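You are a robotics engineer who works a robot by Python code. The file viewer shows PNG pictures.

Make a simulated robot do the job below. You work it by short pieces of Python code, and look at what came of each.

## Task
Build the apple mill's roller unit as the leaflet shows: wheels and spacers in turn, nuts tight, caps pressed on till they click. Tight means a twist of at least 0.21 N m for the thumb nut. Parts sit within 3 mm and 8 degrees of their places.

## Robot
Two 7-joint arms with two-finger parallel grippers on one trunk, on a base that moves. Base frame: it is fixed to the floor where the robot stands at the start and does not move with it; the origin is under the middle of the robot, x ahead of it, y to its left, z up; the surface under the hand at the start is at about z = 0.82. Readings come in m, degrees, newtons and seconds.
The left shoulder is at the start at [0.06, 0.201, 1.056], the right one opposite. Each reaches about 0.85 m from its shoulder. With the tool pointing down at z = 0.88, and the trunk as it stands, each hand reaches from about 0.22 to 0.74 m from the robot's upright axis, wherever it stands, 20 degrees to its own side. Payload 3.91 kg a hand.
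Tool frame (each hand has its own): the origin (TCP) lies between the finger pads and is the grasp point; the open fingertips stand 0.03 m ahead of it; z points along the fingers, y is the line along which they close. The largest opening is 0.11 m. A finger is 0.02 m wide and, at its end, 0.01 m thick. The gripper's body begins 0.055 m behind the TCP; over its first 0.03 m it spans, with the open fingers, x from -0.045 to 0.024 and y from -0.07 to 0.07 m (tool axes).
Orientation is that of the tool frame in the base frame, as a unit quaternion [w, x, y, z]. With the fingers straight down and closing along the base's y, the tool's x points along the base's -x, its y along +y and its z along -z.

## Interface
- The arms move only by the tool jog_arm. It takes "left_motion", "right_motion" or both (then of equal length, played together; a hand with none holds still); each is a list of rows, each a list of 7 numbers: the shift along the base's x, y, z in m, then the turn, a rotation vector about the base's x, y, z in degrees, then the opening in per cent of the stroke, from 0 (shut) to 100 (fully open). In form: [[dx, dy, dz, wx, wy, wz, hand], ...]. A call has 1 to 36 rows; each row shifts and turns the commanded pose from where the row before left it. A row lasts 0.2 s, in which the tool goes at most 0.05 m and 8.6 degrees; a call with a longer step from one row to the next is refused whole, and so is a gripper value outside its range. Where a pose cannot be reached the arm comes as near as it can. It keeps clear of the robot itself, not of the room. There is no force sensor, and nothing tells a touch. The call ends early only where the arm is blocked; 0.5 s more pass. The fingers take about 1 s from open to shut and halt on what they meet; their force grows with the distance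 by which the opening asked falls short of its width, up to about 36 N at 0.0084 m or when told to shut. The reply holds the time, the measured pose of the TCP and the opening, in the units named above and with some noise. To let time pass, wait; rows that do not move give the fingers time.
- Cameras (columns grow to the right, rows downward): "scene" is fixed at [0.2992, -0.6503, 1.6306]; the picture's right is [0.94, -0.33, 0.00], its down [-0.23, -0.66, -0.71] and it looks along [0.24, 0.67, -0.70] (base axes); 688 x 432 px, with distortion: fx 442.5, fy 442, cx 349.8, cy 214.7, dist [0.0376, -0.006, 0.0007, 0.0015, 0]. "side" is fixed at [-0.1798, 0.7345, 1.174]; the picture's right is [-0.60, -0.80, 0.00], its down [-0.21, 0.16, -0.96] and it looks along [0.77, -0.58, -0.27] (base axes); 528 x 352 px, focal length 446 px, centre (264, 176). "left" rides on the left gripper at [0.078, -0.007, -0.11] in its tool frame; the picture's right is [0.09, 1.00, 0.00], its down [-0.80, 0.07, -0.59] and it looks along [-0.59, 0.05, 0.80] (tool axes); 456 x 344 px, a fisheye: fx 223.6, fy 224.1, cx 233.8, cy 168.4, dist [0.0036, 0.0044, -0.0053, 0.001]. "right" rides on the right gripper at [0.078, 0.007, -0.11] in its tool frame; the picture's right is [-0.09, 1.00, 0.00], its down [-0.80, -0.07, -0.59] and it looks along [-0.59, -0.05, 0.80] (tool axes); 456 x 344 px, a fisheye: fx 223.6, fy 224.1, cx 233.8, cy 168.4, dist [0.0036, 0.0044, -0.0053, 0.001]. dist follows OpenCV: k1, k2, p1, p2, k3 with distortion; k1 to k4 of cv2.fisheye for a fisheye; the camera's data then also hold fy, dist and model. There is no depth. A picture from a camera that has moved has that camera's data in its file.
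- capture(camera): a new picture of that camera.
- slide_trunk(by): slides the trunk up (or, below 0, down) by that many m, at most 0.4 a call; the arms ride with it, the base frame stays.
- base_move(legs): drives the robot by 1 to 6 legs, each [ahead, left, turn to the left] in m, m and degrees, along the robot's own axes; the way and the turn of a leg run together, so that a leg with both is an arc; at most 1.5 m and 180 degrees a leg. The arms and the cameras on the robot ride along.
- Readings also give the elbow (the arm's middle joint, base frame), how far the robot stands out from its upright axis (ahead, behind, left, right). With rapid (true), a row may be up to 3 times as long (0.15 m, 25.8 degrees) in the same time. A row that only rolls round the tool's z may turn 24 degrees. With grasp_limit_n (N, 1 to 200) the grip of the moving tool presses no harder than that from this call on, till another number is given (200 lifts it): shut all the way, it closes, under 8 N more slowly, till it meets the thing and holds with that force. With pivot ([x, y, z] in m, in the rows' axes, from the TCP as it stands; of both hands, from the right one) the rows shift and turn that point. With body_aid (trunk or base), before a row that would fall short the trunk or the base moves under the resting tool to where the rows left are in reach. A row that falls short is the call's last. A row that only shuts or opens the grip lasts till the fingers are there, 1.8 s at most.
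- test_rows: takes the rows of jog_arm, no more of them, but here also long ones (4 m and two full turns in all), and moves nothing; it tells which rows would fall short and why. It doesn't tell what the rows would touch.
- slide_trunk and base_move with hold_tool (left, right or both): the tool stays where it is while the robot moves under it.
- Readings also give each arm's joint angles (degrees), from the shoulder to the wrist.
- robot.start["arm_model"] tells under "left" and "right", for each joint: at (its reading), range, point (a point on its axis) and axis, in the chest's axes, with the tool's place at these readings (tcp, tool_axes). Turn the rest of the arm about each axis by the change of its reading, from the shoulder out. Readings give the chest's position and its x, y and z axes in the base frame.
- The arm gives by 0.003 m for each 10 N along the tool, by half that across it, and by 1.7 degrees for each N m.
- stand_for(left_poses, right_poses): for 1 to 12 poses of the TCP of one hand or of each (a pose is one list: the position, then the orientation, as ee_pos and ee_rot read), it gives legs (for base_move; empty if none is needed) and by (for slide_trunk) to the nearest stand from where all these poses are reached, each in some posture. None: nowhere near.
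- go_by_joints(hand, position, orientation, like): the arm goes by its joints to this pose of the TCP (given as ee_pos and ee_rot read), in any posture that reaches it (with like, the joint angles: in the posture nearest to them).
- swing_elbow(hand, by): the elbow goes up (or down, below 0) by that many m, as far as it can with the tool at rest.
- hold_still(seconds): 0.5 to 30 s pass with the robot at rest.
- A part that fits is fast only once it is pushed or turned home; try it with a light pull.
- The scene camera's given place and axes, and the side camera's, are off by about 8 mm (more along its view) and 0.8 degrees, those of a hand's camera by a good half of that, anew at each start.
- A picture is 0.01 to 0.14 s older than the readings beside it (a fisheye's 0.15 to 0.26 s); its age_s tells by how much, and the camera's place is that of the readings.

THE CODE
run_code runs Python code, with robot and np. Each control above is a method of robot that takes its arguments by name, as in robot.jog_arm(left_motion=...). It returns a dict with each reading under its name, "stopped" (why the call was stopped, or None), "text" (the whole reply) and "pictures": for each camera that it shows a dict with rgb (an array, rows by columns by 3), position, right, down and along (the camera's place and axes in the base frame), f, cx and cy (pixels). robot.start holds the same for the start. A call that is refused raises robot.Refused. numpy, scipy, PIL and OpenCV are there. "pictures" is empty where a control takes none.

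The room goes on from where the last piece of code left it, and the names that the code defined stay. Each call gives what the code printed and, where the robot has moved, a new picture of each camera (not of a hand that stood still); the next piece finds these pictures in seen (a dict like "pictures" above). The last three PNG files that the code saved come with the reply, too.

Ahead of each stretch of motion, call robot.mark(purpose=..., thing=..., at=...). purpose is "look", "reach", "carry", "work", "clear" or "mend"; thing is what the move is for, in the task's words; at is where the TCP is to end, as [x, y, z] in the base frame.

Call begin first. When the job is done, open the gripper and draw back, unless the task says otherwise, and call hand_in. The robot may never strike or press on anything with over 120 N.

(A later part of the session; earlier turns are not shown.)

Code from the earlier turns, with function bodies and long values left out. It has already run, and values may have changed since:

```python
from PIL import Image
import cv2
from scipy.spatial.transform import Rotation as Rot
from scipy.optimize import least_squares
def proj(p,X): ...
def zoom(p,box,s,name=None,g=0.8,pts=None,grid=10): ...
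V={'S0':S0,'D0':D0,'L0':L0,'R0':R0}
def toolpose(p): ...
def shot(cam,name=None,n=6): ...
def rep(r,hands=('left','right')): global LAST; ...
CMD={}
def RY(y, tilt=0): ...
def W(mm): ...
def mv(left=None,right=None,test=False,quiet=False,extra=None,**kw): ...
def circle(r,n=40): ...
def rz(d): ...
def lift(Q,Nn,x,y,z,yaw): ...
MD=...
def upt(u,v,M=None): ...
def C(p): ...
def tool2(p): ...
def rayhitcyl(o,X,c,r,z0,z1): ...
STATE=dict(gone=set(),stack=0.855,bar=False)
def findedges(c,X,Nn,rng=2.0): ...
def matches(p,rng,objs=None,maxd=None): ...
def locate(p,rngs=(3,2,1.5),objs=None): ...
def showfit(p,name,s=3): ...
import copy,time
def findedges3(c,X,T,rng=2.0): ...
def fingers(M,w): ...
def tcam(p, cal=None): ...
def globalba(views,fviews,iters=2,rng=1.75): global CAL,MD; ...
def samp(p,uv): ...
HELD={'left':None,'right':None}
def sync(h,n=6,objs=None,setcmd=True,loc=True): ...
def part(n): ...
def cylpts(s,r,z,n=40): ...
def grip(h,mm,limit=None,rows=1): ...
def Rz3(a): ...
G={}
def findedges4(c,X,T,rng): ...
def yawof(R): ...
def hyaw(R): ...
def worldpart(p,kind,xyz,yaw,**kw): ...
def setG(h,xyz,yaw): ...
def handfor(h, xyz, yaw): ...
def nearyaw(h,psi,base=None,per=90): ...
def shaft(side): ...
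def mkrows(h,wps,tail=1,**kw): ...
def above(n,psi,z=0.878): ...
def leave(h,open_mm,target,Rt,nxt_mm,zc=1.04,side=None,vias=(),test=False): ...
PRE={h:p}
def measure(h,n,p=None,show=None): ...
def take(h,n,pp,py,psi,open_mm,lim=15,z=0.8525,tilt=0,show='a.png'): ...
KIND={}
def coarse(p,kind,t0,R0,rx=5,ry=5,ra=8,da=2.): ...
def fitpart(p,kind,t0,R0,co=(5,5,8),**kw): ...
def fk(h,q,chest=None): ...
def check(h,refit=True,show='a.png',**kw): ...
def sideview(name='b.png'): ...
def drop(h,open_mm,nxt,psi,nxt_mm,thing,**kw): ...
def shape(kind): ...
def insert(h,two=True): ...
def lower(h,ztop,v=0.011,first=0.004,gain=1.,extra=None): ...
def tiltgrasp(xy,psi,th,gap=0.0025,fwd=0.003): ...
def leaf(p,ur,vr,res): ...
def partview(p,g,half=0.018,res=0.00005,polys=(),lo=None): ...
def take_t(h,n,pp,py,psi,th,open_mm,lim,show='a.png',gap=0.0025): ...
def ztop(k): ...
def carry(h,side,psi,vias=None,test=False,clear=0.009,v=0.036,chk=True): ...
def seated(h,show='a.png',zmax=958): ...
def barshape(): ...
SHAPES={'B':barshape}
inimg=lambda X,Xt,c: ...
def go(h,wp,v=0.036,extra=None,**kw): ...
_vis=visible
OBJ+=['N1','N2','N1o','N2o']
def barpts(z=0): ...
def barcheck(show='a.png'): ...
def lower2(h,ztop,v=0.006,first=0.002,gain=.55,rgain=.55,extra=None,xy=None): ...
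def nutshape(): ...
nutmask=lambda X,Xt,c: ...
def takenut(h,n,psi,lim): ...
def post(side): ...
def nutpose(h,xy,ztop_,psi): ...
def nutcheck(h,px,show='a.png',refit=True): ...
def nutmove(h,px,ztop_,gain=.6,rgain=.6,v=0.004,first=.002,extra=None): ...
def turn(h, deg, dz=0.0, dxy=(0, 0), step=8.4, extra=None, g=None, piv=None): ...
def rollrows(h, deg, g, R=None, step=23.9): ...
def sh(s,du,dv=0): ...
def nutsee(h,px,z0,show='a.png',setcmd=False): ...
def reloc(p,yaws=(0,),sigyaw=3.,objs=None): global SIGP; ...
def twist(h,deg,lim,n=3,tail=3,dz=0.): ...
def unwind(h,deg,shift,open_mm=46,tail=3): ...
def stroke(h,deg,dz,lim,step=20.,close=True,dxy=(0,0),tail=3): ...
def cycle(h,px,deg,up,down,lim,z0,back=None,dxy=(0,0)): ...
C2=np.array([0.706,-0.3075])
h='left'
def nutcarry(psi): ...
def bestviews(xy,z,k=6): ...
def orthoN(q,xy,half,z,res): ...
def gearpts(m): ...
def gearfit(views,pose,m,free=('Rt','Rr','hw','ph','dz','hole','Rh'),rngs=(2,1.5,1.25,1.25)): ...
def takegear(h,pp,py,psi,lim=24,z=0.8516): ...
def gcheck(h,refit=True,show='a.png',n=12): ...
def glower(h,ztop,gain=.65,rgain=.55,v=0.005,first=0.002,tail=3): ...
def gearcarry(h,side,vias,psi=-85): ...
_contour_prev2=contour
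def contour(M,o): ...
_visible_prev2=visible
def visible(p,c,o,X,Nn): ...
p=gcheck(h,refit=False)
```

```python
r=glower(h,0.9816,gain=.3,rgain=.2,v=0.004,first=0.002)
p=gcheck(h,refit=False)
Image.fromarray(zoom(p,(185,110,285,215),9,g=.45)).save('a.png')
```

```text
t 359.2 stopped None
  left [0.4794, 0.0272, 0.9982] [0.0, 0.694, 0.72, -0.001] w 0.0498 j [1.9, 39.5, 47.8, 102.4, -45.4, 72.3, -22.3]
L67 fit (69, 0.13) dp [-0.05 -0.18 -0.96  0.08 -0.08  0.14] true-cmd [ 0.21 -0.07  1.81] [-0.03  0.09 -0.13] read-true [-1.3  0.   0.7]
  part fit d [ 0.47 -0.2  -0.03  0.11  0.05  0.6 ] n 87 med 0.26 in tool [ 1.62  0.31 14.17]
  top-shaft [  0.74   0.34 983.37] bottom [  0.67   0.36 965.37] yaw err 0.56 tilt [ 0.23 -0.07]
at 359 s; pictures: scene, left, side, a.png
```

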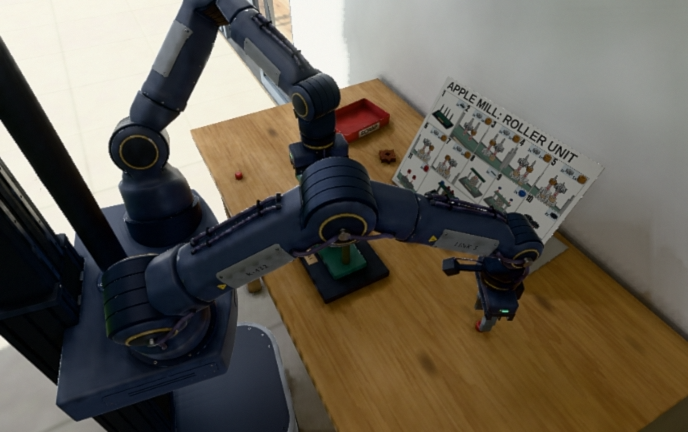

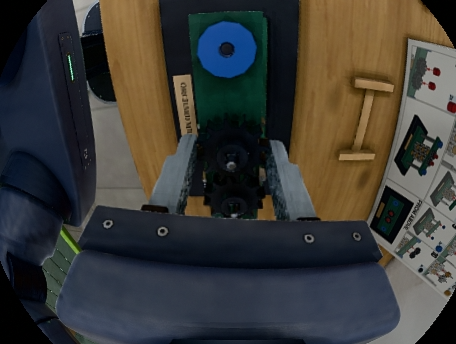

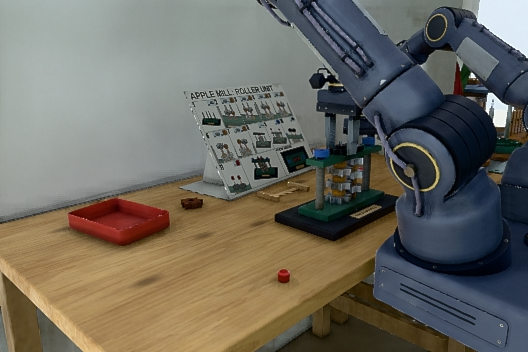

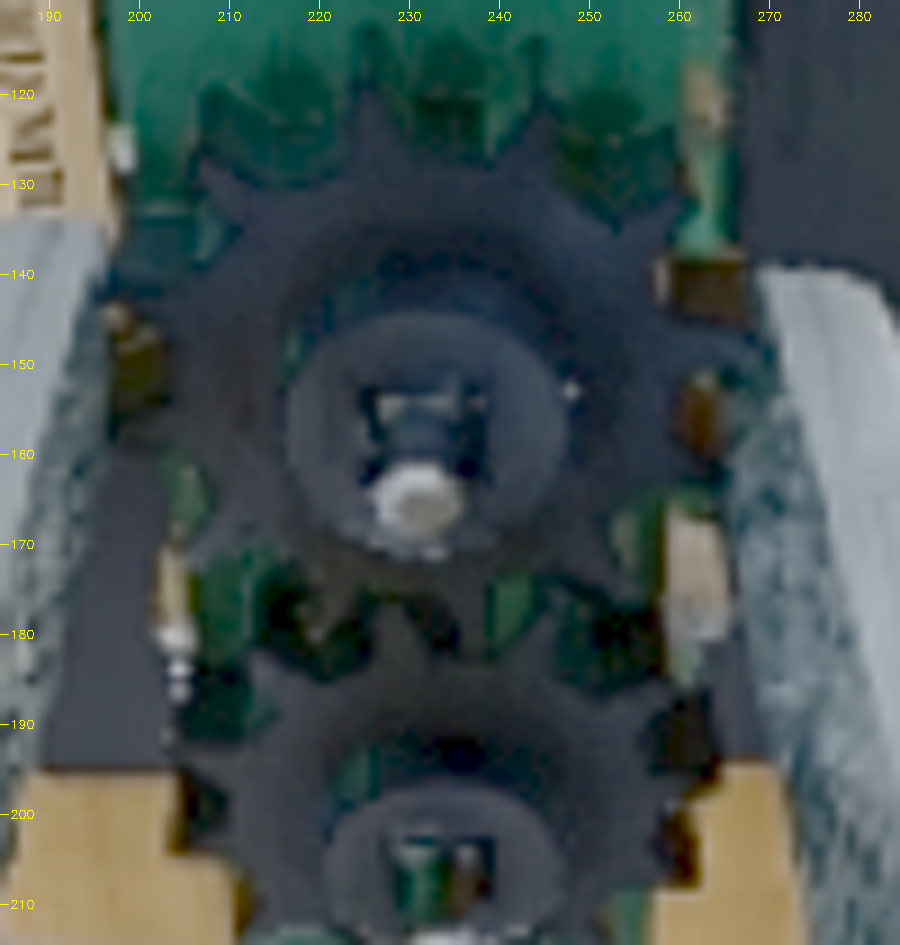

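```python
pr=shot('right','Rc',n=24); pr['w']=0.036; pr['dp']=np.zeros(6); pr['state']=copy.deepcopy(STATE); pr['held']=None
c1=np.array([0.3255,0.3135])
print(bestviews(c1,.83,8)); print(bestviews(C2,.83,8))
a=zoom(pr,(220,108,260,148),16,g=.6)
D=shot('side','D5',n=32); b=zoom(D,(273,266,293,286),32,g=.6)
Image.fromarray(np.hstack([a,b])).save('a.png')
ims=[]
for d_,n,uv,el in bestviews(c1,.83,4)+bestviews(C2,.83,5):
    x,y=uv; 
    if x>=20 and y>=20 and x<=436: ims.append(cv2.putText(zoom(V[n],(x-20,y-20,x+20,y+20),9,g=.6,grid=0),n+' %d'%el,(5,20),0,.6,(255,255,0),2))
while len(ims)<8: ims.append(ims[0]*0)
Image.fromarray(np.vstack([np.hstack(ims[:4]),np.hstack(ims[4:8])])).save('b.png')
Image.fromarray(zoom(V['L64'],(390,28,456,110),11,g=.8)).save('c.png')
```

```text
[(np.float64(0.155), 'L4', [107, 57], 59), (np.float64(0.21), 'L2', [133, 48], 66), (np.float64(0.21), 'L3', [134, 48], 66), (np.float64(0.266), 'L15', [27, 116], 36), (np.float64(0.266), 'L16', [27, 115], 36), (np.float64(0.281), 'L38', [196, 29], 81), (np.float64(0.281), 'L39', [195, 29], 81), (np.float64(0.314), 'L61', [16, 147], 30)]
[(np.float64(0.169), 'R45', [368, 91], 54), (np.float64(0.19), 'R44', [354, 80], 58), (np.float64(0.238), 'R22', [44, 152], 34), (np.float64(0.25), 'R21', [58, 141], 39), (np.float64(0.251), 'R20', [58, 142], 39), (np.float64(0.312), 'R10', [51, 184], 31), (np.float64(0.313), 'R9', [51, 185], 31), (np.float64(0.397), 'R62', [420, 16], 46)]
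at 359 s; pictures: a.png, b.png, c.png
```

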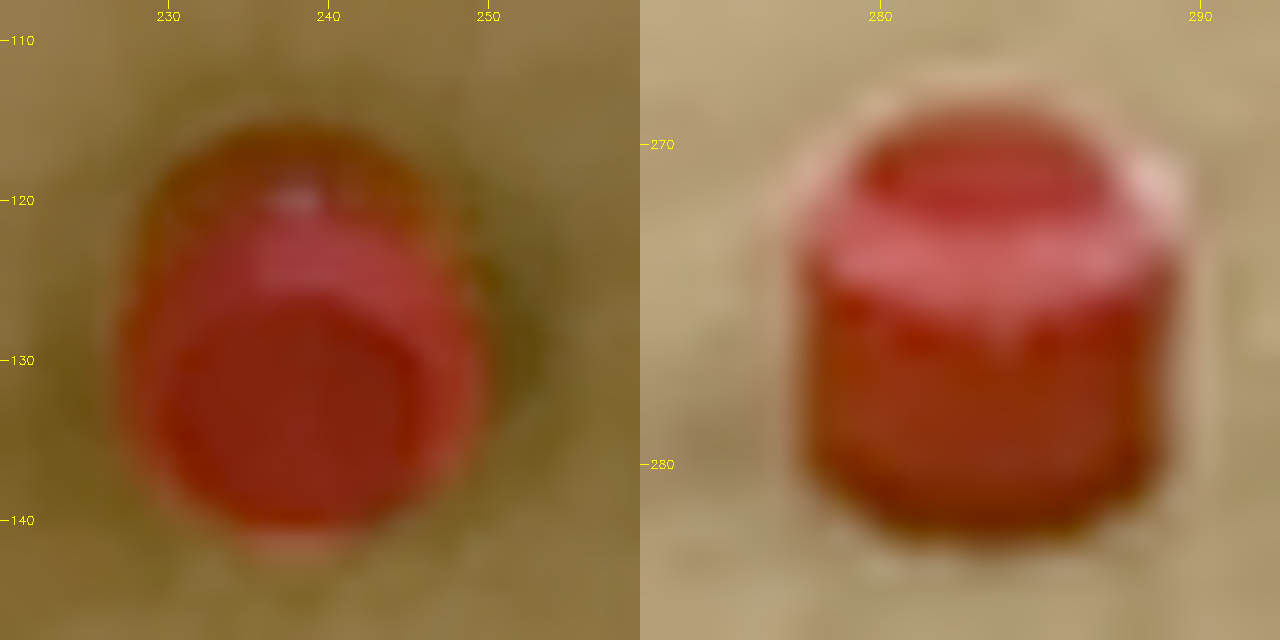

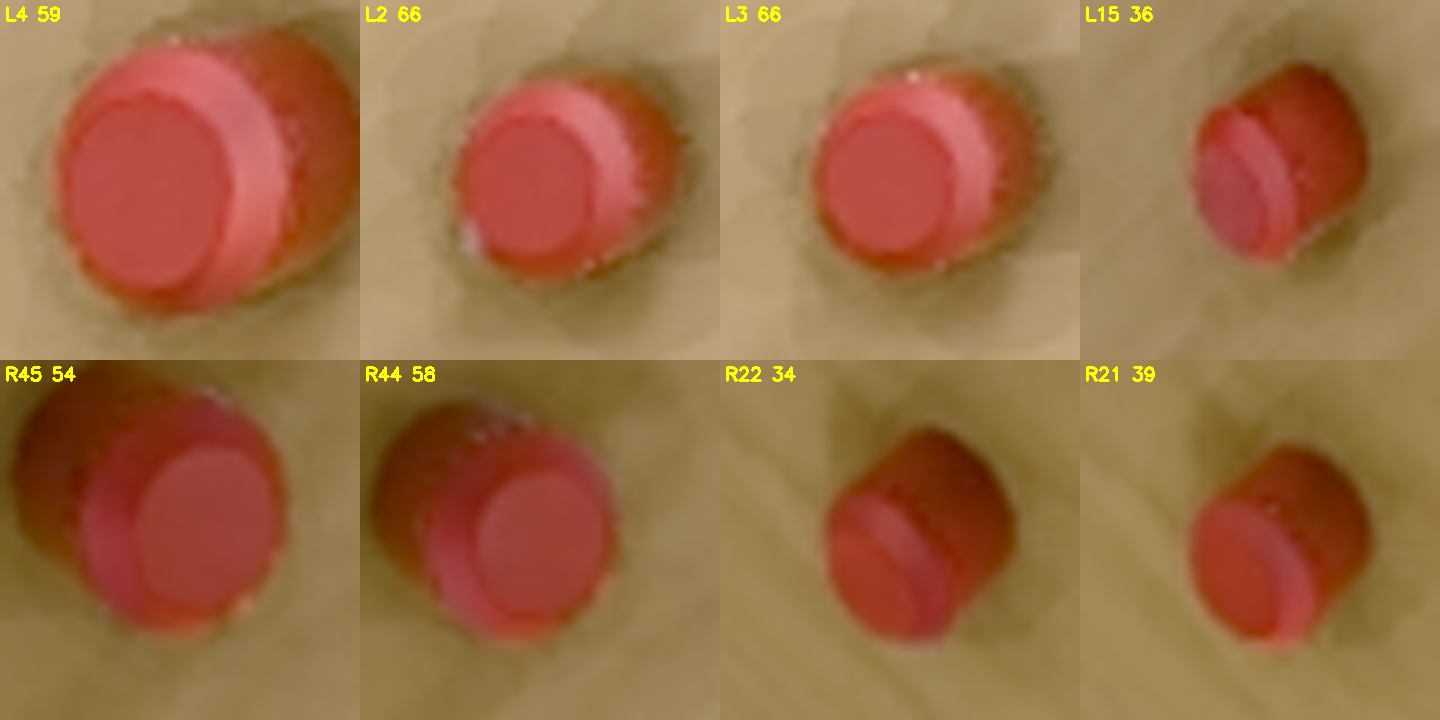

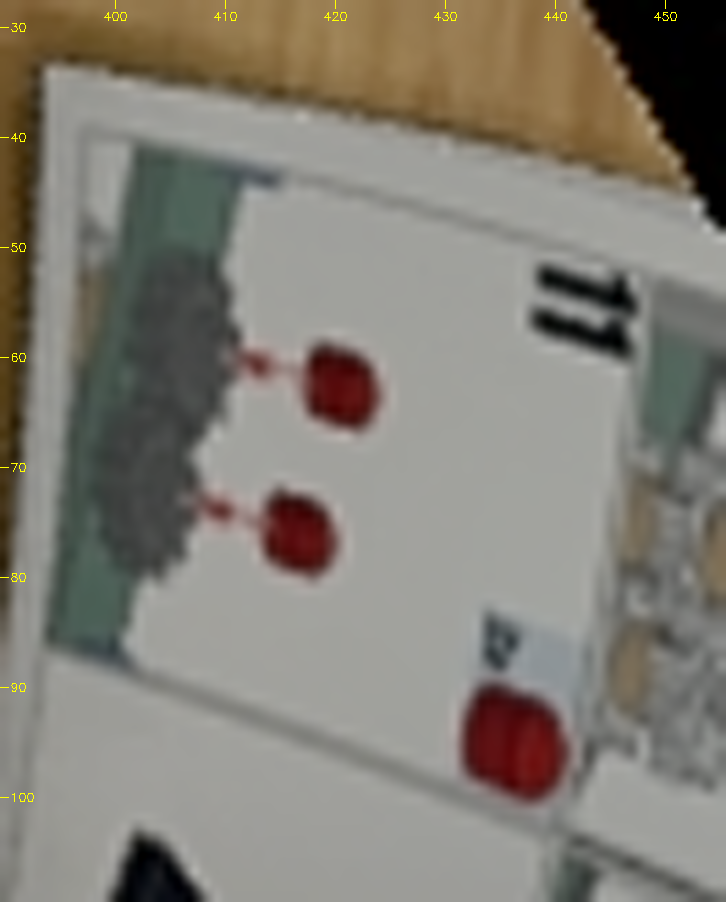

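```python
CM=dict(rt=6.4,R=9.,dc=3.5,H=16.)
def cappts(m,az,el):
    # az: direction from the cap to the camera, in the part's frame
    X=[];T=[];lab=[]
    for a in np.arange(0,360,12.):
        Q=rz(az+a); ca=np.cos(np.radians(a)); t=np.r_[Q@[0,1],0]
        if ca>-0.35 or el<50: X.append(np.r_[Q@[m['rt'],0],0]);T.append(t);lab.append(0)
        if ca>-0.35 or el>=50: X.append(np.r_[Q@[m['R'],0],-m['dc']]);T.append(t);lab.append(1)
        if ca>0.2: X.append(np.r_[Q@[m['R'],0],-m['H']]);T.append(t);lab.append(2)
    return np.array(X)/1e3,np.array(T),np.array(lab)
def capfit(groups,m,free=('rt','R','dc','H'),z0=835.,rngs=(3,2,1.5,1.25)):
    views=[(n,np.array(xy)*1e3) for ns,xy in groups for n in ns]; gi=[k for k,(ns,xy) in enumerate(groups) for n in ns]; ng=len(groups)
    x=np.r_[z0,[m[k] for k in free],np.zeros(2*ng),np.zeros(2*len(views))]; nf=1+len(free); cs=[C(V[n]) for n,_ in views]
    ae=[]
    for c,(n,xy) in zip(cs,views):
        d=c['position']-np.r_[xy,z0]/1e3; ae.append((np.degrees(np.arctan2(d[1],d[0])),np.degrees(np.arcsin(d[2]/np.linalg.norm(d)))))
    def pts(x,i):
        mm=dict(m);mm.update(zip(free,x[1:nf]));X,T,l=cappts(mm,*ae[i]); o=nf+2*ng+2*i
        return X+np.r_[views[i][1]+x[nf+2*gi[i]:nf+2*gi[i]+2]+x[o:o+2],x[0]]/1e3,T
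    for rng in rngs:
        Es=[findedges4(c,*pts(x,i),rng) for i,c in enumerate(cs)]
        def f(x):
            o=[]
            for i,c in enumerate(cs):
                E,Nn,Wt=Es[i]; r=((proj(c,pts(x,i)[0])-E)*Nn).sum(1)/.3; o.append(Wt*np.sign(r)*np.sqrt(np.log1p(r*r)+1e-12))
            return np.concatenate(o+[x[nf+2*ng:]/1.,[(x[0]-x[1+free.index('H')]-819.1)/.3]])
        x=least_squares(f,x,max_nfev=25).x
    m=dict(m);m.update(zip(free,x[1:nf])); print(x[0].round(2),{k:round(float(v),2) for k,v in m.items()},x[nf:nf+2*ng].round(2),x[nf+2*ng:].round(1))
    ims=[]
    for i,(n,_) in enumerate(views):
        u=proj(cs[i],pts(x,i)[0]); c0=u.mean(0).round().astype(int); ims.append(zoom(V[n],(c0[0]-22,c0[1]-22,c0[0]+22,c0[1]+22),8,g=.6,pts=u,grid=0))
    return x,m,ims
x,cm,ims=capfit([(['L4','L2','L3','L15'],c1),(['R45','R44','R21','Rc'],C2)],CM)
Image.fromarray(np.vstack([np.hstack(ims[:4]),np.hstack(ims[4:8])])).save('a.png')
```

```text
835.08 {'rt': 6.9, 'R': 9.63, 'dc': 2.9, 'H': 15.93} [-0.45  0.23  2.81  0.74] [ 0.  -0.2 -0.   0.5  0.1  0.4 -0.1 -0.7  0.3 -0.9 -0.3  1.3 -0.3  0.1  0.3 -0.5]
at 359 s; pictures: a.png
```

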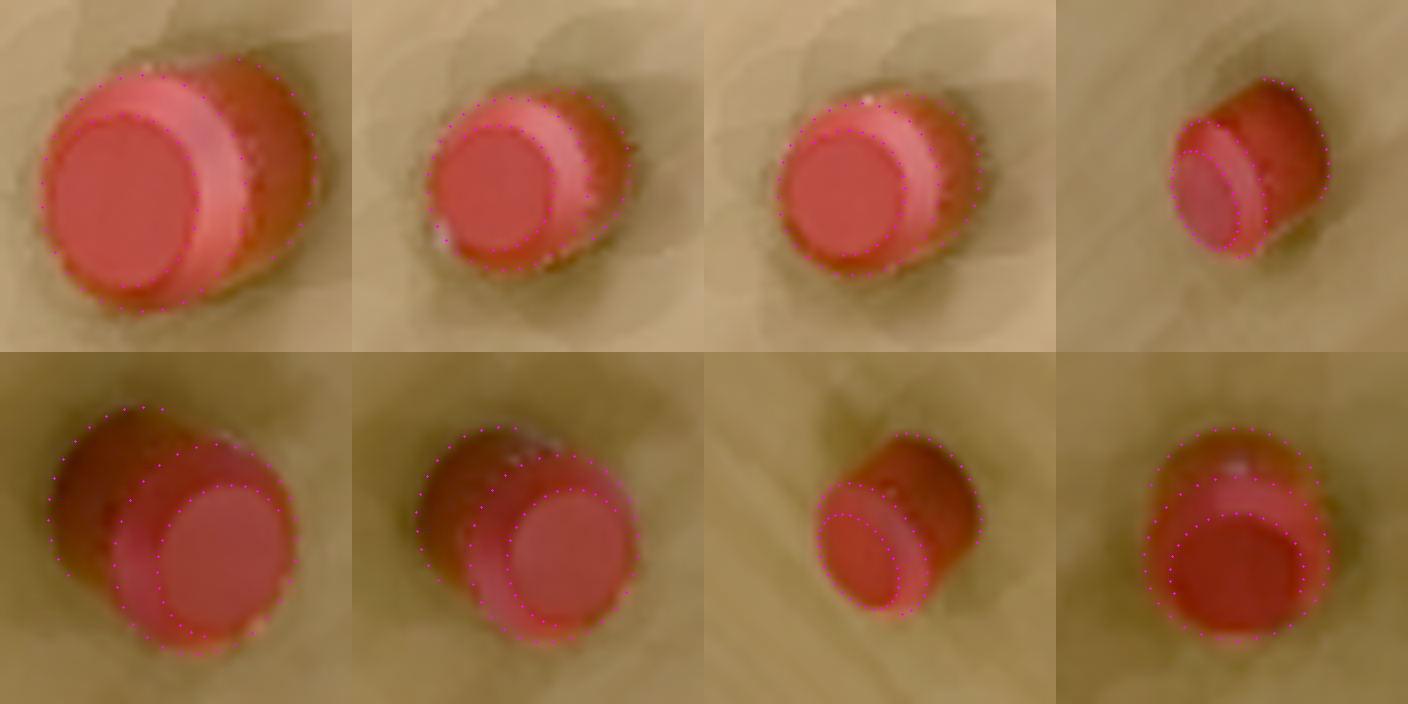

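```python
CM=dict(rt=6.9,R=9.63,dc=2.9,H=16.)
CAPAZ=[0.]
SHAPES['C']=lambda: cappts(CM,CAPAZ[0],58)[:2]
c1=np.array([0.3251,0.3137]); C2=np.array([0.7088,-0.3068])
h='left'
p0,R0=CMD[h][:2]; psi=-65
lw=[(np.r_[p0[:2],1.025],R0,None),(np.r_[p0[:2]+[-0.012,0.03],1.04],RY(-86),None),(np.r_[0.39,0.2,1.02],RY(-75),W(40)),(np.r_[c1+[0.006,-0.012],0.935],RY(-66),W(34)),(np.r_[c1,0.882],RY(psi),None)]
mv(left=lw+[(np.r_[c1,0.852],RY(psi),None)],test=True)
robot.mark(purpose='clear',thing='gear on the left shaft',at=[0.480,0.0285,1.035])
grip(h,62); HELD[h]=None; CMD[h][0]=CMD[h][0]-[0,0,0.0012]
robot.mark(purpose='reach',thing='cap',at=[float(c1[0]),float(c1[1]),0.882])
r=mv(left=lw,tail=2)
PRE['left']=sync('left',n=16,loc=False); PRE['right']=sync('right',n=16,loc=False)
CP={}
for hh,xy,nm in (('left',c1,'a.png'),('right',C2,'b.png')):
    ps=hyaw(CMD[hh][1]); pp,_=worldpart(PRE[hh],'C',np.r_[xy,0.8351],ps+180,co=(4,4,0),sig=(3,3,.4,.05,.05,.05),show=nm,half=.016); CP[hh]=pp; print(hh,pp*1e3)
D=shot('side','D6',n=16); zoom(D,(300,120,400,175),12,'c.png',g=.7)
```

```text
14 every row is in reach
t 360.0 stopped None
  left [0.48, 0.0275, 0.9957] [-0.001, 0.694, 0.72, -0.001] w 0.062 j [1.9, 39.6, 47.7, 102.5, -45.6, 72.1, -22.2]
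t 363.3 stopped None
  left [0.3225, 0.3151, 0.883] [0.001, 0.541, 0.841, 0.0] w 0.0341 j [54.6, 8.0, 28.3, 141.5, -46.5, 30.3, -51.7]
L68 fit None dp [0. 0. 0. 0. 0. 0.] true-cmd [-2.66  1.28  0.73] [-0.1  -0.02 -0.43] read-true [0.1 0.1 0.3]
R66 fit None dp [0. 0. 0. 0. 0. 0.] true-cmd [0.1  0.31 0.12] [-0.09 -0.05 -0.01] read-true [-2.2 -0.6 -0.6]
  coarse [0.9 0.2 0. ] 0.0
  part fit d [ 0.24  0.55 -0.    0.    0.    0.  ] n 57 med 0.13 in tool [-1.05  1.15 47.64]
left [323.9409 314.4233 835.0958]
  coarse [-0.5  0.2  0. ] 0.0
  part fit d [ 0.09  0.26 -0.01 -0.   -0.    0.  ] n 61 med 0.13 in tool [-4.36 -0.57 51.45]
right [ 709.0283 -307.376   835.0913]
at 363 s; pictures: scene, left, side, a.png, b.png, c.png
```

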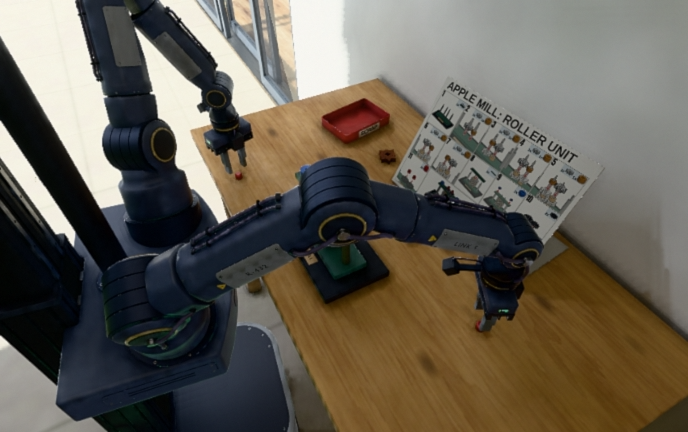

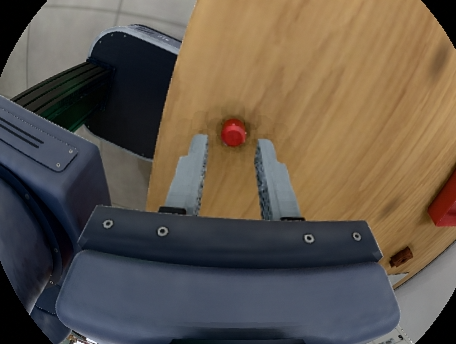

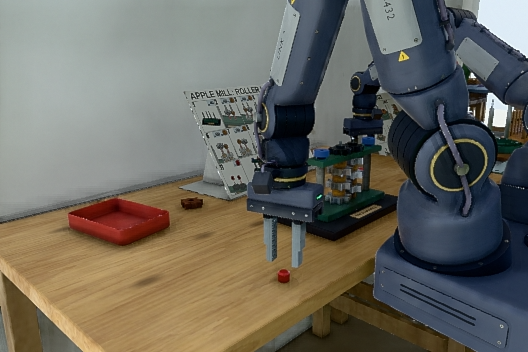

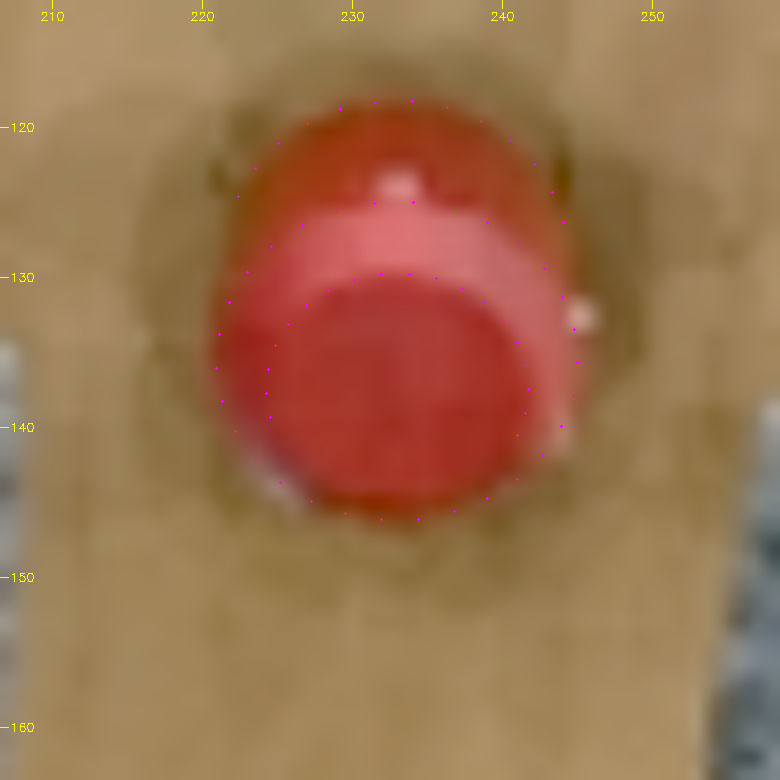

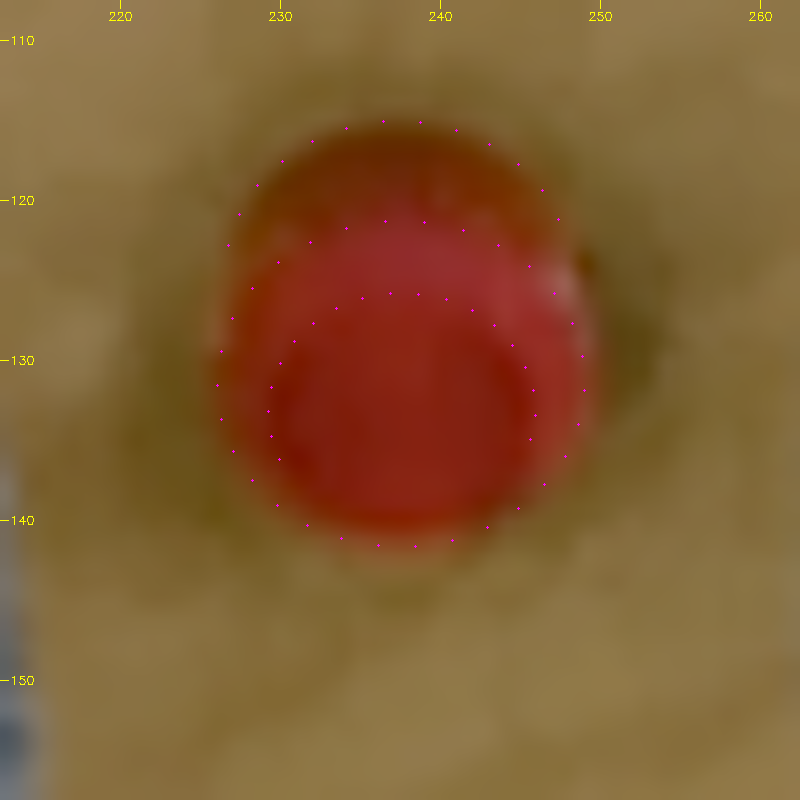

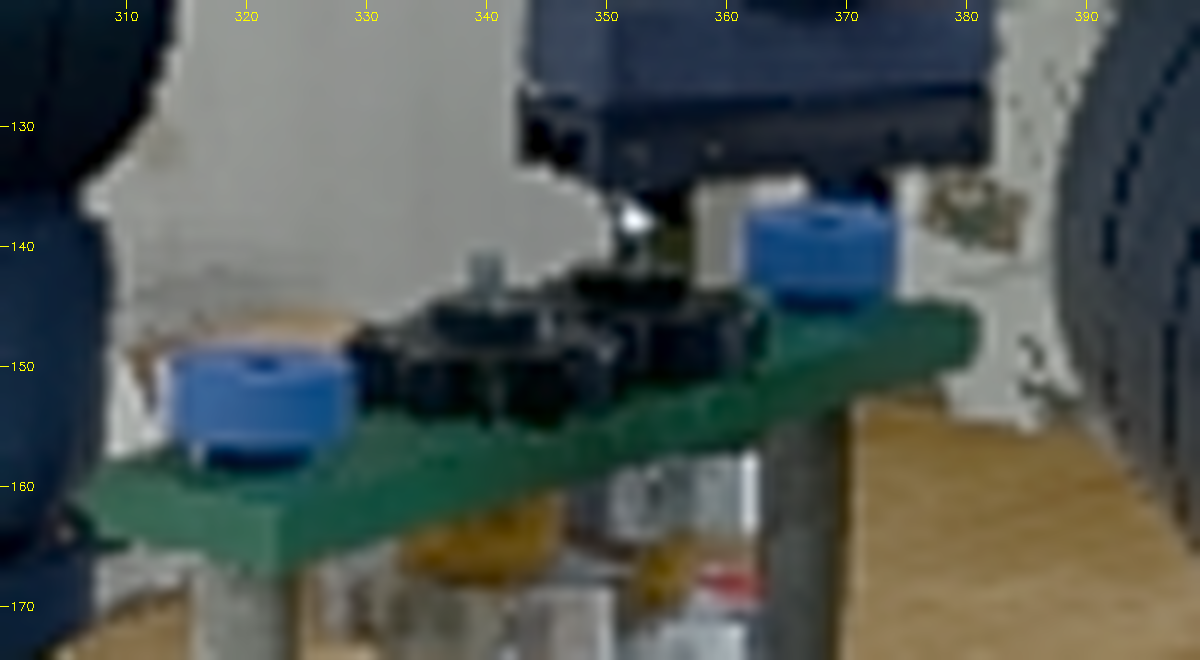

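```python
z=0.8526; PS={'left':-65,'right':-20}
robot.mark(purpose='reach',thing='caps (one in each hand)',at=[float(CP['right'][0]),float(CP['right'][1]),z])
wps={hh:[(np.r_[CP[hh][:2],z+.016],RY(PS[hh]),W(32)),(np.r_[CP[hh][:2],z],RY(PS[hh]),W(32))] for hh in PS}
r=mv(**wps,v=0.02,smooth=0.008)
r=robot.jog_arm(left_motion=[[0]*7]*3,right_motion=[[0]*7]*3,grasp_limit_n=24); rep(r)
for hh,nm in (('left','a.png'),('right','b.png')):
    CMD[hh][2]=0.; HELD[hh]=((-.013,-.013,.014),(.013,.013,.036)); KIND[hh]='C'
    p=sync(hh,setcmd=False,loc=False,n=16); t,R=toolpose(p); print('raw tcp',t*1e3)
    g0=(np.array([0,0,t[2]-0.8351]),np.diag([1.,-1,-1]))
    G[hh]=fitpart(p,'C',*g0,co=(3,2,0),sig=(3,3,.5,.1,.1,.05),show=nm,half=.016)
```

```text
t 364.5 stopped None
  left [0.3257, 0.3131, 0.8515] [-0.002, 0.537, 0.844, 0.002] w 0.0318 j [52.4, 16.4, 25.1, 141.8, -64.1, 27.5, -34.7]
  right [0.7069, -0.3079, 0.852] [-0.002, 0.175, 0.985, 0.001] w 0.0325 j [1.9, 60.8, -18.4, 55.2, -4.2, 61.6, 11.6]
t 366.1 stopped None
  left [0.3247, 0.3139, 0.8516] [-0.003, 0.537, 0.844, 0.0] w 0.0189 j [52.1, 16.6, 25.1, 141.7, -63.9, 27.8, -34.6]
  right [0.7072, -0.308, 0.8519] [-0.003, 0.175, 0.985, 0.0] w 0.0186 j [1.9, 61.0, -18.4, 54.9, -4.2, 62.0, 11.6]
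L69 fit None dp [0. 0. 0. 0. 0. 0.] true-cmd [ 0.98 -1.87 -1.68] [0.19 0.22 0.03] read-true [-0.2  1.3  0.7]
raw tcp [324.9172 312.5523 850.9246]
  coarse [1.2 0.8 0. ] 0.0
  part fit d [ 0.08 -0.64  0.09 -0.    0.01 -0.  ] n 39 med 0.27 in tool [ 1.28 -0.16 15.73]
R67 fit None dp [0. 0. 0. 0. 0. 0.] true-cmd [-1.66 -0.58 -0.21] [-0.06  0.36 -0.23] read-true [-0.2 -0.  -0.5]
raw tcp [ 707.3685 -307.9569  852.3888]
  coarse [-0.2  0.1  0. ] 0.0
  part fit d [-0.23 -0.01 -0.23 -0.   -0.   -0.  ] n 43 med 0.35 in tool [-0.43 -0.09 17.52]
at 366 s; pictures: scene, right, left, side, a.png, b.png
```

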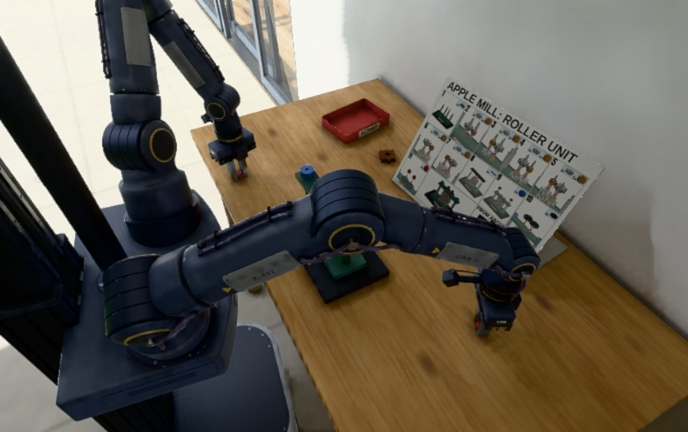

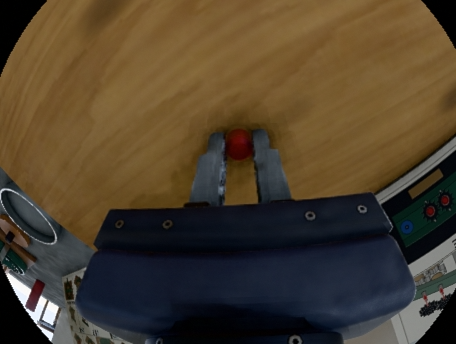

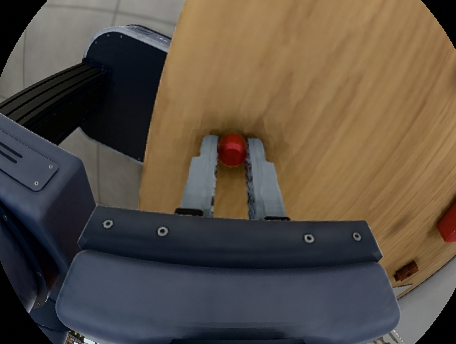

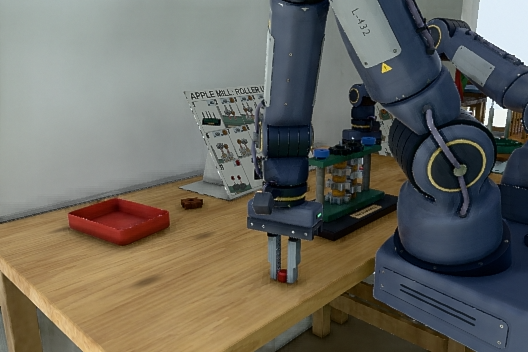

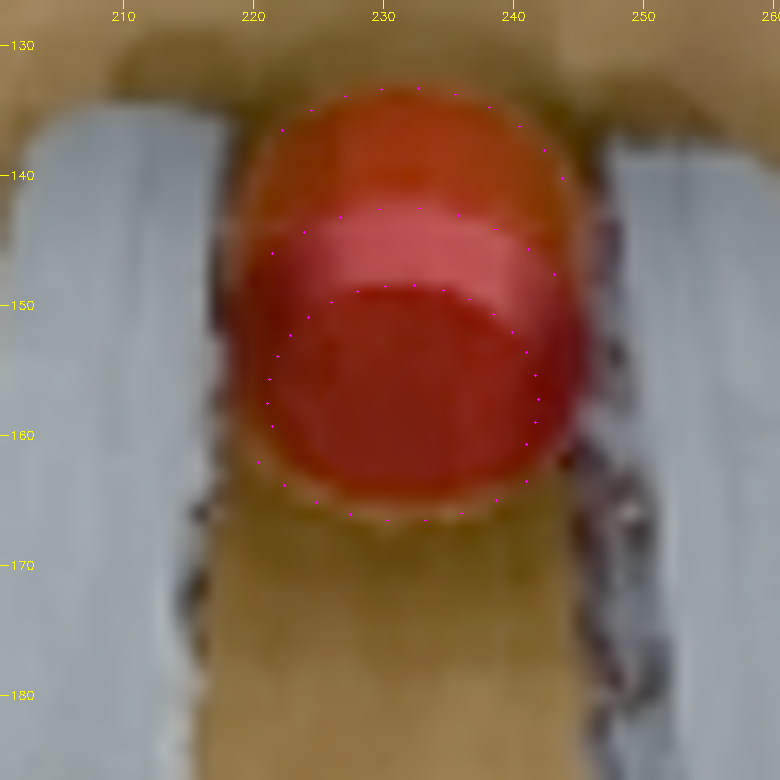

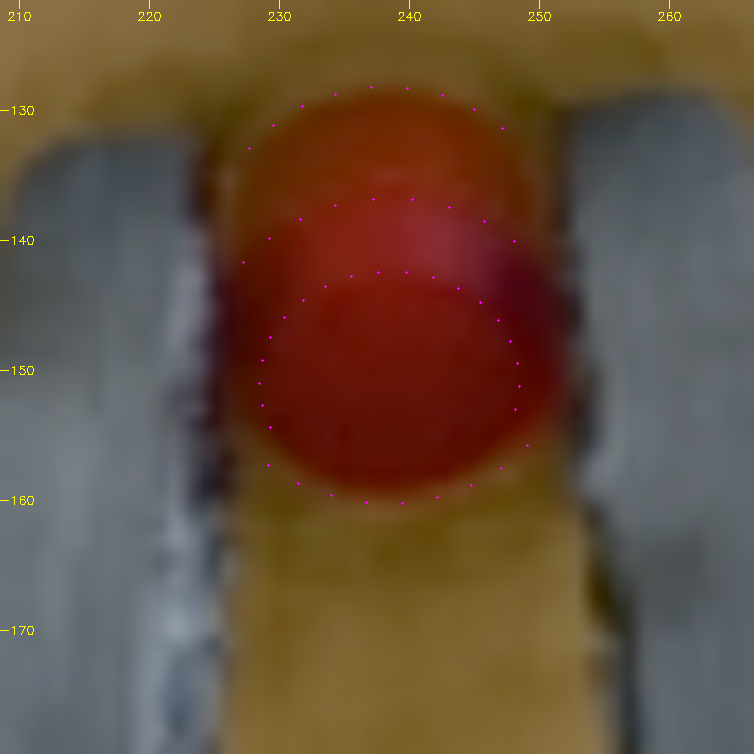

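```python
h='right'; sx=shaft('R'); psi=20
pt,Rt=nutpose(h,sx,0.9922+0.016+0.021,psi); p0=CMD[h][0]
rw=[(p0+[0,0,0.04],RY(-20),None),(np.r_[0.64,-0.215,1.0],RY(-6),None),(np.r_[0.55,-0.095,1.06],RY(12),None),(pt+[0.008,-0.009,0.008],Rt,None),(pt,Rt,None)]
pl=CMD['left'][0]; lw=[(pl+[0,0,0.04],None,None),(np.r_[0.345,0.29,0.95],RY(-68),None)]
robot.mark(purpose='carry',thing='cap onto the right shaft',at=[float(pt[0]),float(pt[1]),1.016])
r=mv(right=rw,left=lw,v=0.032,tail=3)
def capcheck(h,sx,refit=False,show='a.png',n=16,sig=(1,1,.4,.5,.5,.05),setcmd=True):
    p=sync(h,n=n,setcmd=setcmd);t,R=tool2(p)
    g=fitpart(p,'C',*G[h],co=None,rngs=(2.5,1.5,1.25),sig=sig,show=show,half=.022)
    if refit: G[h]=g
    top=t+R@g[0]; bot=t+R@(g[0]+g[1]@[0,0,-.016])
    print('  top-shaft',((top-np.r_[sx,0])*1e3).round(2),'bottom',((bot-np.r_[sx,0])*1e3).round(2),'psi',round(hyaw(R),2),'tilt',np.degrees((R@g[1])[:2,2]).round(2),'tcp z %.2f'%(t[2]*1e3));return p
p=capcheck(h,sx); showfit(p,'b.png')
```

```text
t 370.8 stopped None
  left [0.3476, 0.2881, 0.9499] [0.002, 0.557, 0.83, 0.001] w 0.0189 j [50.8, -3.6, 36.7, 136.3, -25.1, 44.2, -64.0]
  right [0.4863, -0.0203, 1.0463] [0.0, -0.172, 0.985, -0.001] w 0.0186 j [-39.7, 28.4, -6.9, 95.9, -14.6, 67.8, 20.5]
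R68 fit (124, 0.13) dp [ 0.05  0.34 -0.58  0.05 -0.01 -0.07] true-cmd [-0.89 -2.52 -0.9 ] [-0.07 -0.04 -0.23] read-true [ 0.1 -1.   0.5]
  part fit d [ 0.11  0.14  0.18  0.04 -0.16  0.  ] n 45 med 0.26 in tool [-0.32 -0.23 17.34]
  top-shaft [  -0.93   -2.72 1028.47] bottom [  -0.96   -2.76 1012.47] psi 19.77 tilt [0.1  0.16] tcp z 1045.82
at 371 s; pictures: scene, right, left, side, a.png, b.png
```

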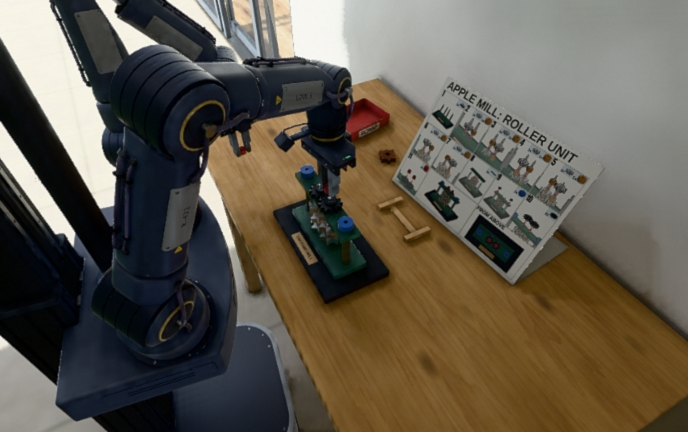

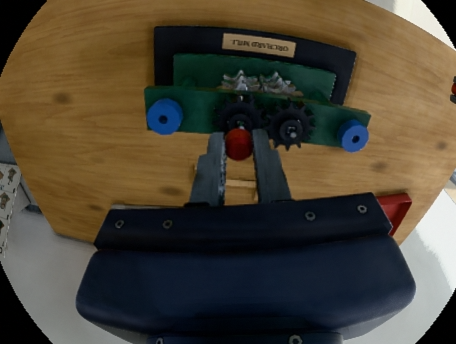

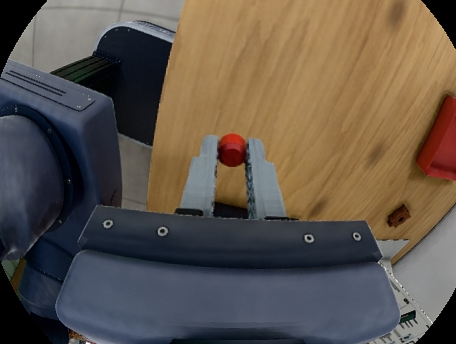

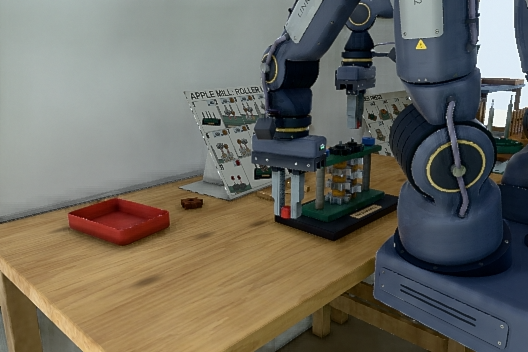

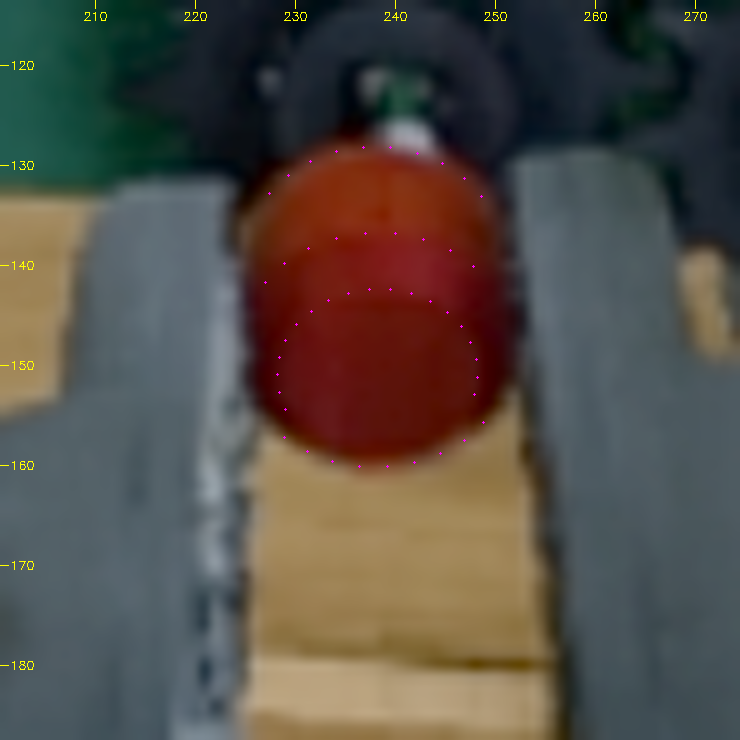

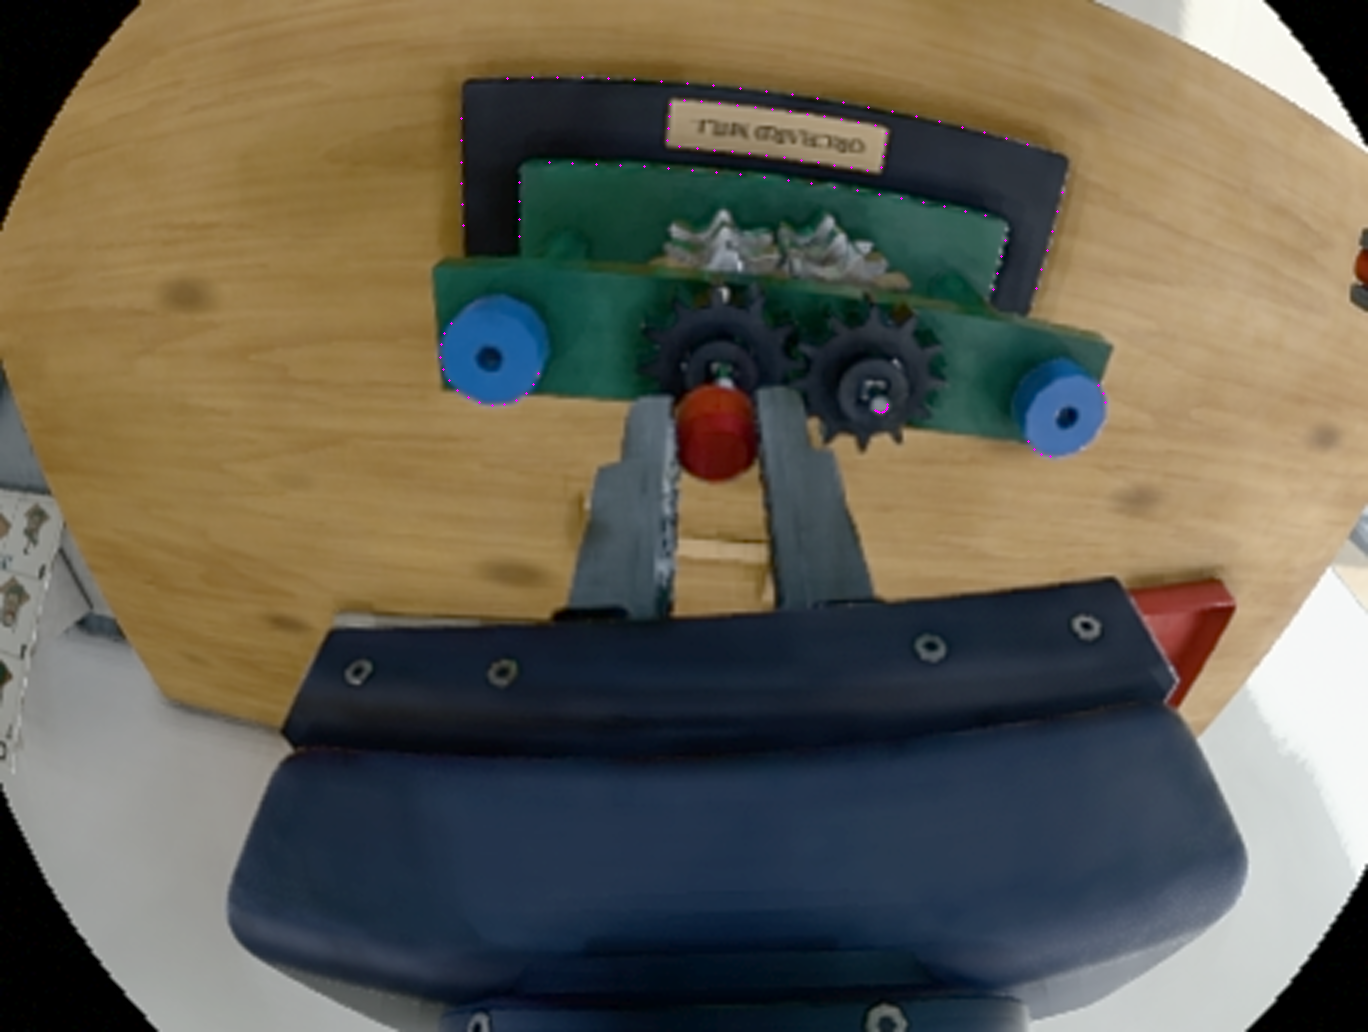

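```python
def capmove(h,sx,ztop,gain=.6,rgain=.4,v=0.005,first=.004,tail=3,extra=None):
    t,R=CMD[h][:2];cur=t+R@G[h][0];xy=cur[:2]+gain*(sx-cur[:2]);Rt=RY(hyaw(R));Rt=Rot.from_rotvec(rgain*Rot.from_matrix(Rt@R.T).as_rotvec()).as_matrix()@R
    return mv(**{h:[(np.r_[xy,cur[2]-first]-Rt@G[h][0],Rt,None),(np.r_[xy,ztop]-Rt@G[h][0],Rt,None)]},v=v,smooth=0.002,extra=extra,tail=tail)
r=capmove(h,sx,1.0112,gain=.72)
p=capcheck(h,sx)
```

```text
t 372.6 stopped None
  right [0.4873, -0.0175, 1.0304] [0.0, -0.172, 0.985, -0.001] w 0.0186 j [-39.4, 30.1, -7.0, 97.0, -14.7, 65.0, 20.8]
R69 fit (130, 0.13) dp [-0.66  0.26  0.09  0.14 -0.08 -0.07] true-cmd [ 0.9   0.71 -0.  ] [0.03 0.04 0.07] read-true [-0.4 -0.7  1.7]
  part fit d [ 0.14  0.01  0.22  0.   -0.21  0.  ] n 42 med 0.25 in tool [-0.28 -0.1  17.3 ]
  top-shaft [   0.51   -0.06 1011.41] bottom [  0.45  -0.08 995.42] psi 19.83 tilt [0.21 0.09] tcp z 1028.72
at 373 s; pictures: scene, right, side, a.png
```

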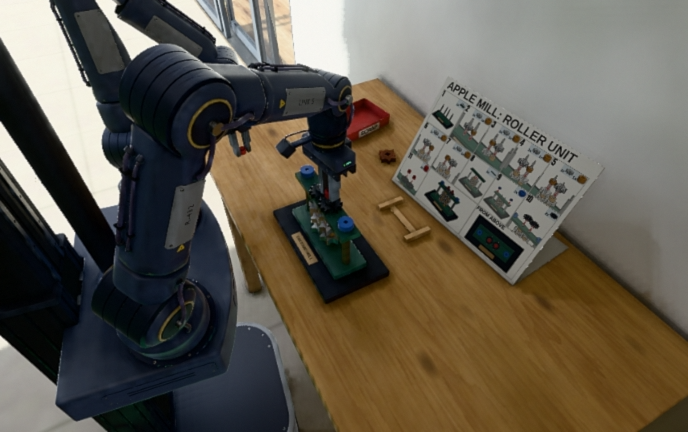

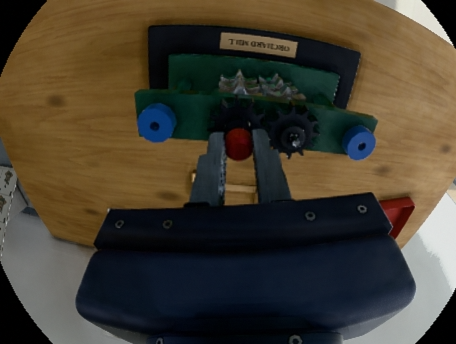

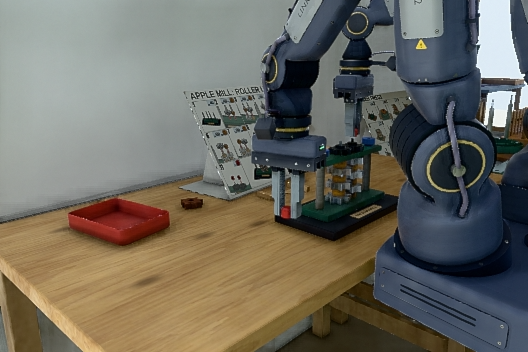

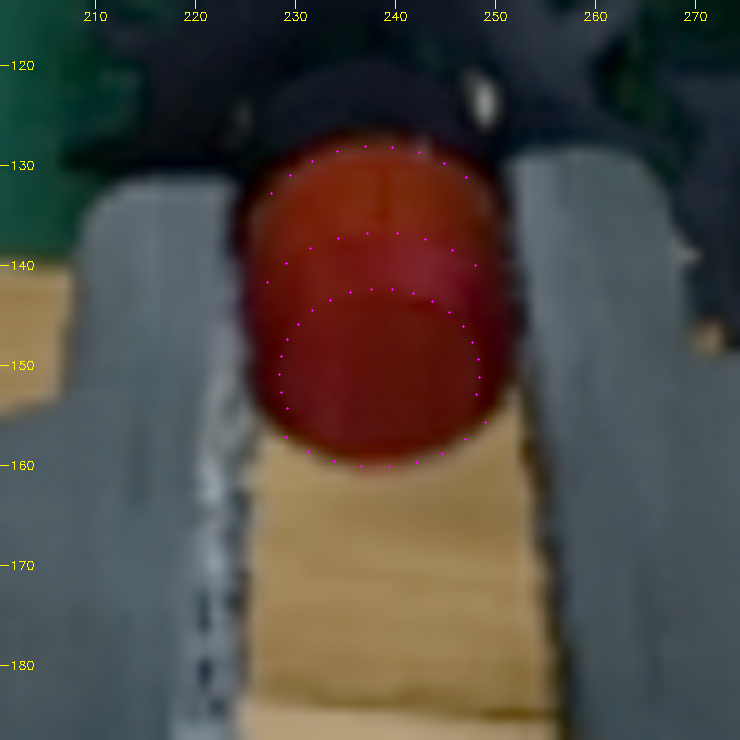

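```python
r=capmove(h,sx,1.0015,gain=.4,rgain=0,v=0.003,first=.0015,extra=dict(grasp_limit_n=34))
p=capcheck(h,sx,setcmd=False,sig=(.5,.5,2,1,1,.05)); print('cmd tcp z',CMD[h][0][2])
```

```text
t 374.3 stopped None
  right [0.4866, -0.0177, 1.0192] [0.0, -0.172, 0.985, -0.001] w 0.0182 j [-39.1, 30.8, -7.1, 98.1, -14.9, 63.2, 21.0]
R70 fit (131, 0.15) dp [ 0.04  0.35  0.01  0.13 -0.03  0.15] true-cmd [-0.35 -0.09 -0.31] [-0.01 -0.02  0.  ] read-true [-0.5 -0.8  0.5]
  part fit d [ 0.35 -0.01  0.79 -0.   -0.66  0.  ] n 39 med 0.23 in tool [-0.07 -0.08 16.73]
  top-shaft [  -0.3    -0.2  1001.98] bottom [ -0.48  -0.27 985.98] psi 19.83 tilt [0.62 0.25] tcp z 1018.71
cmd tcp z 1.019020012575542
at 374 s; pictures: scene, right, side, a.png
```

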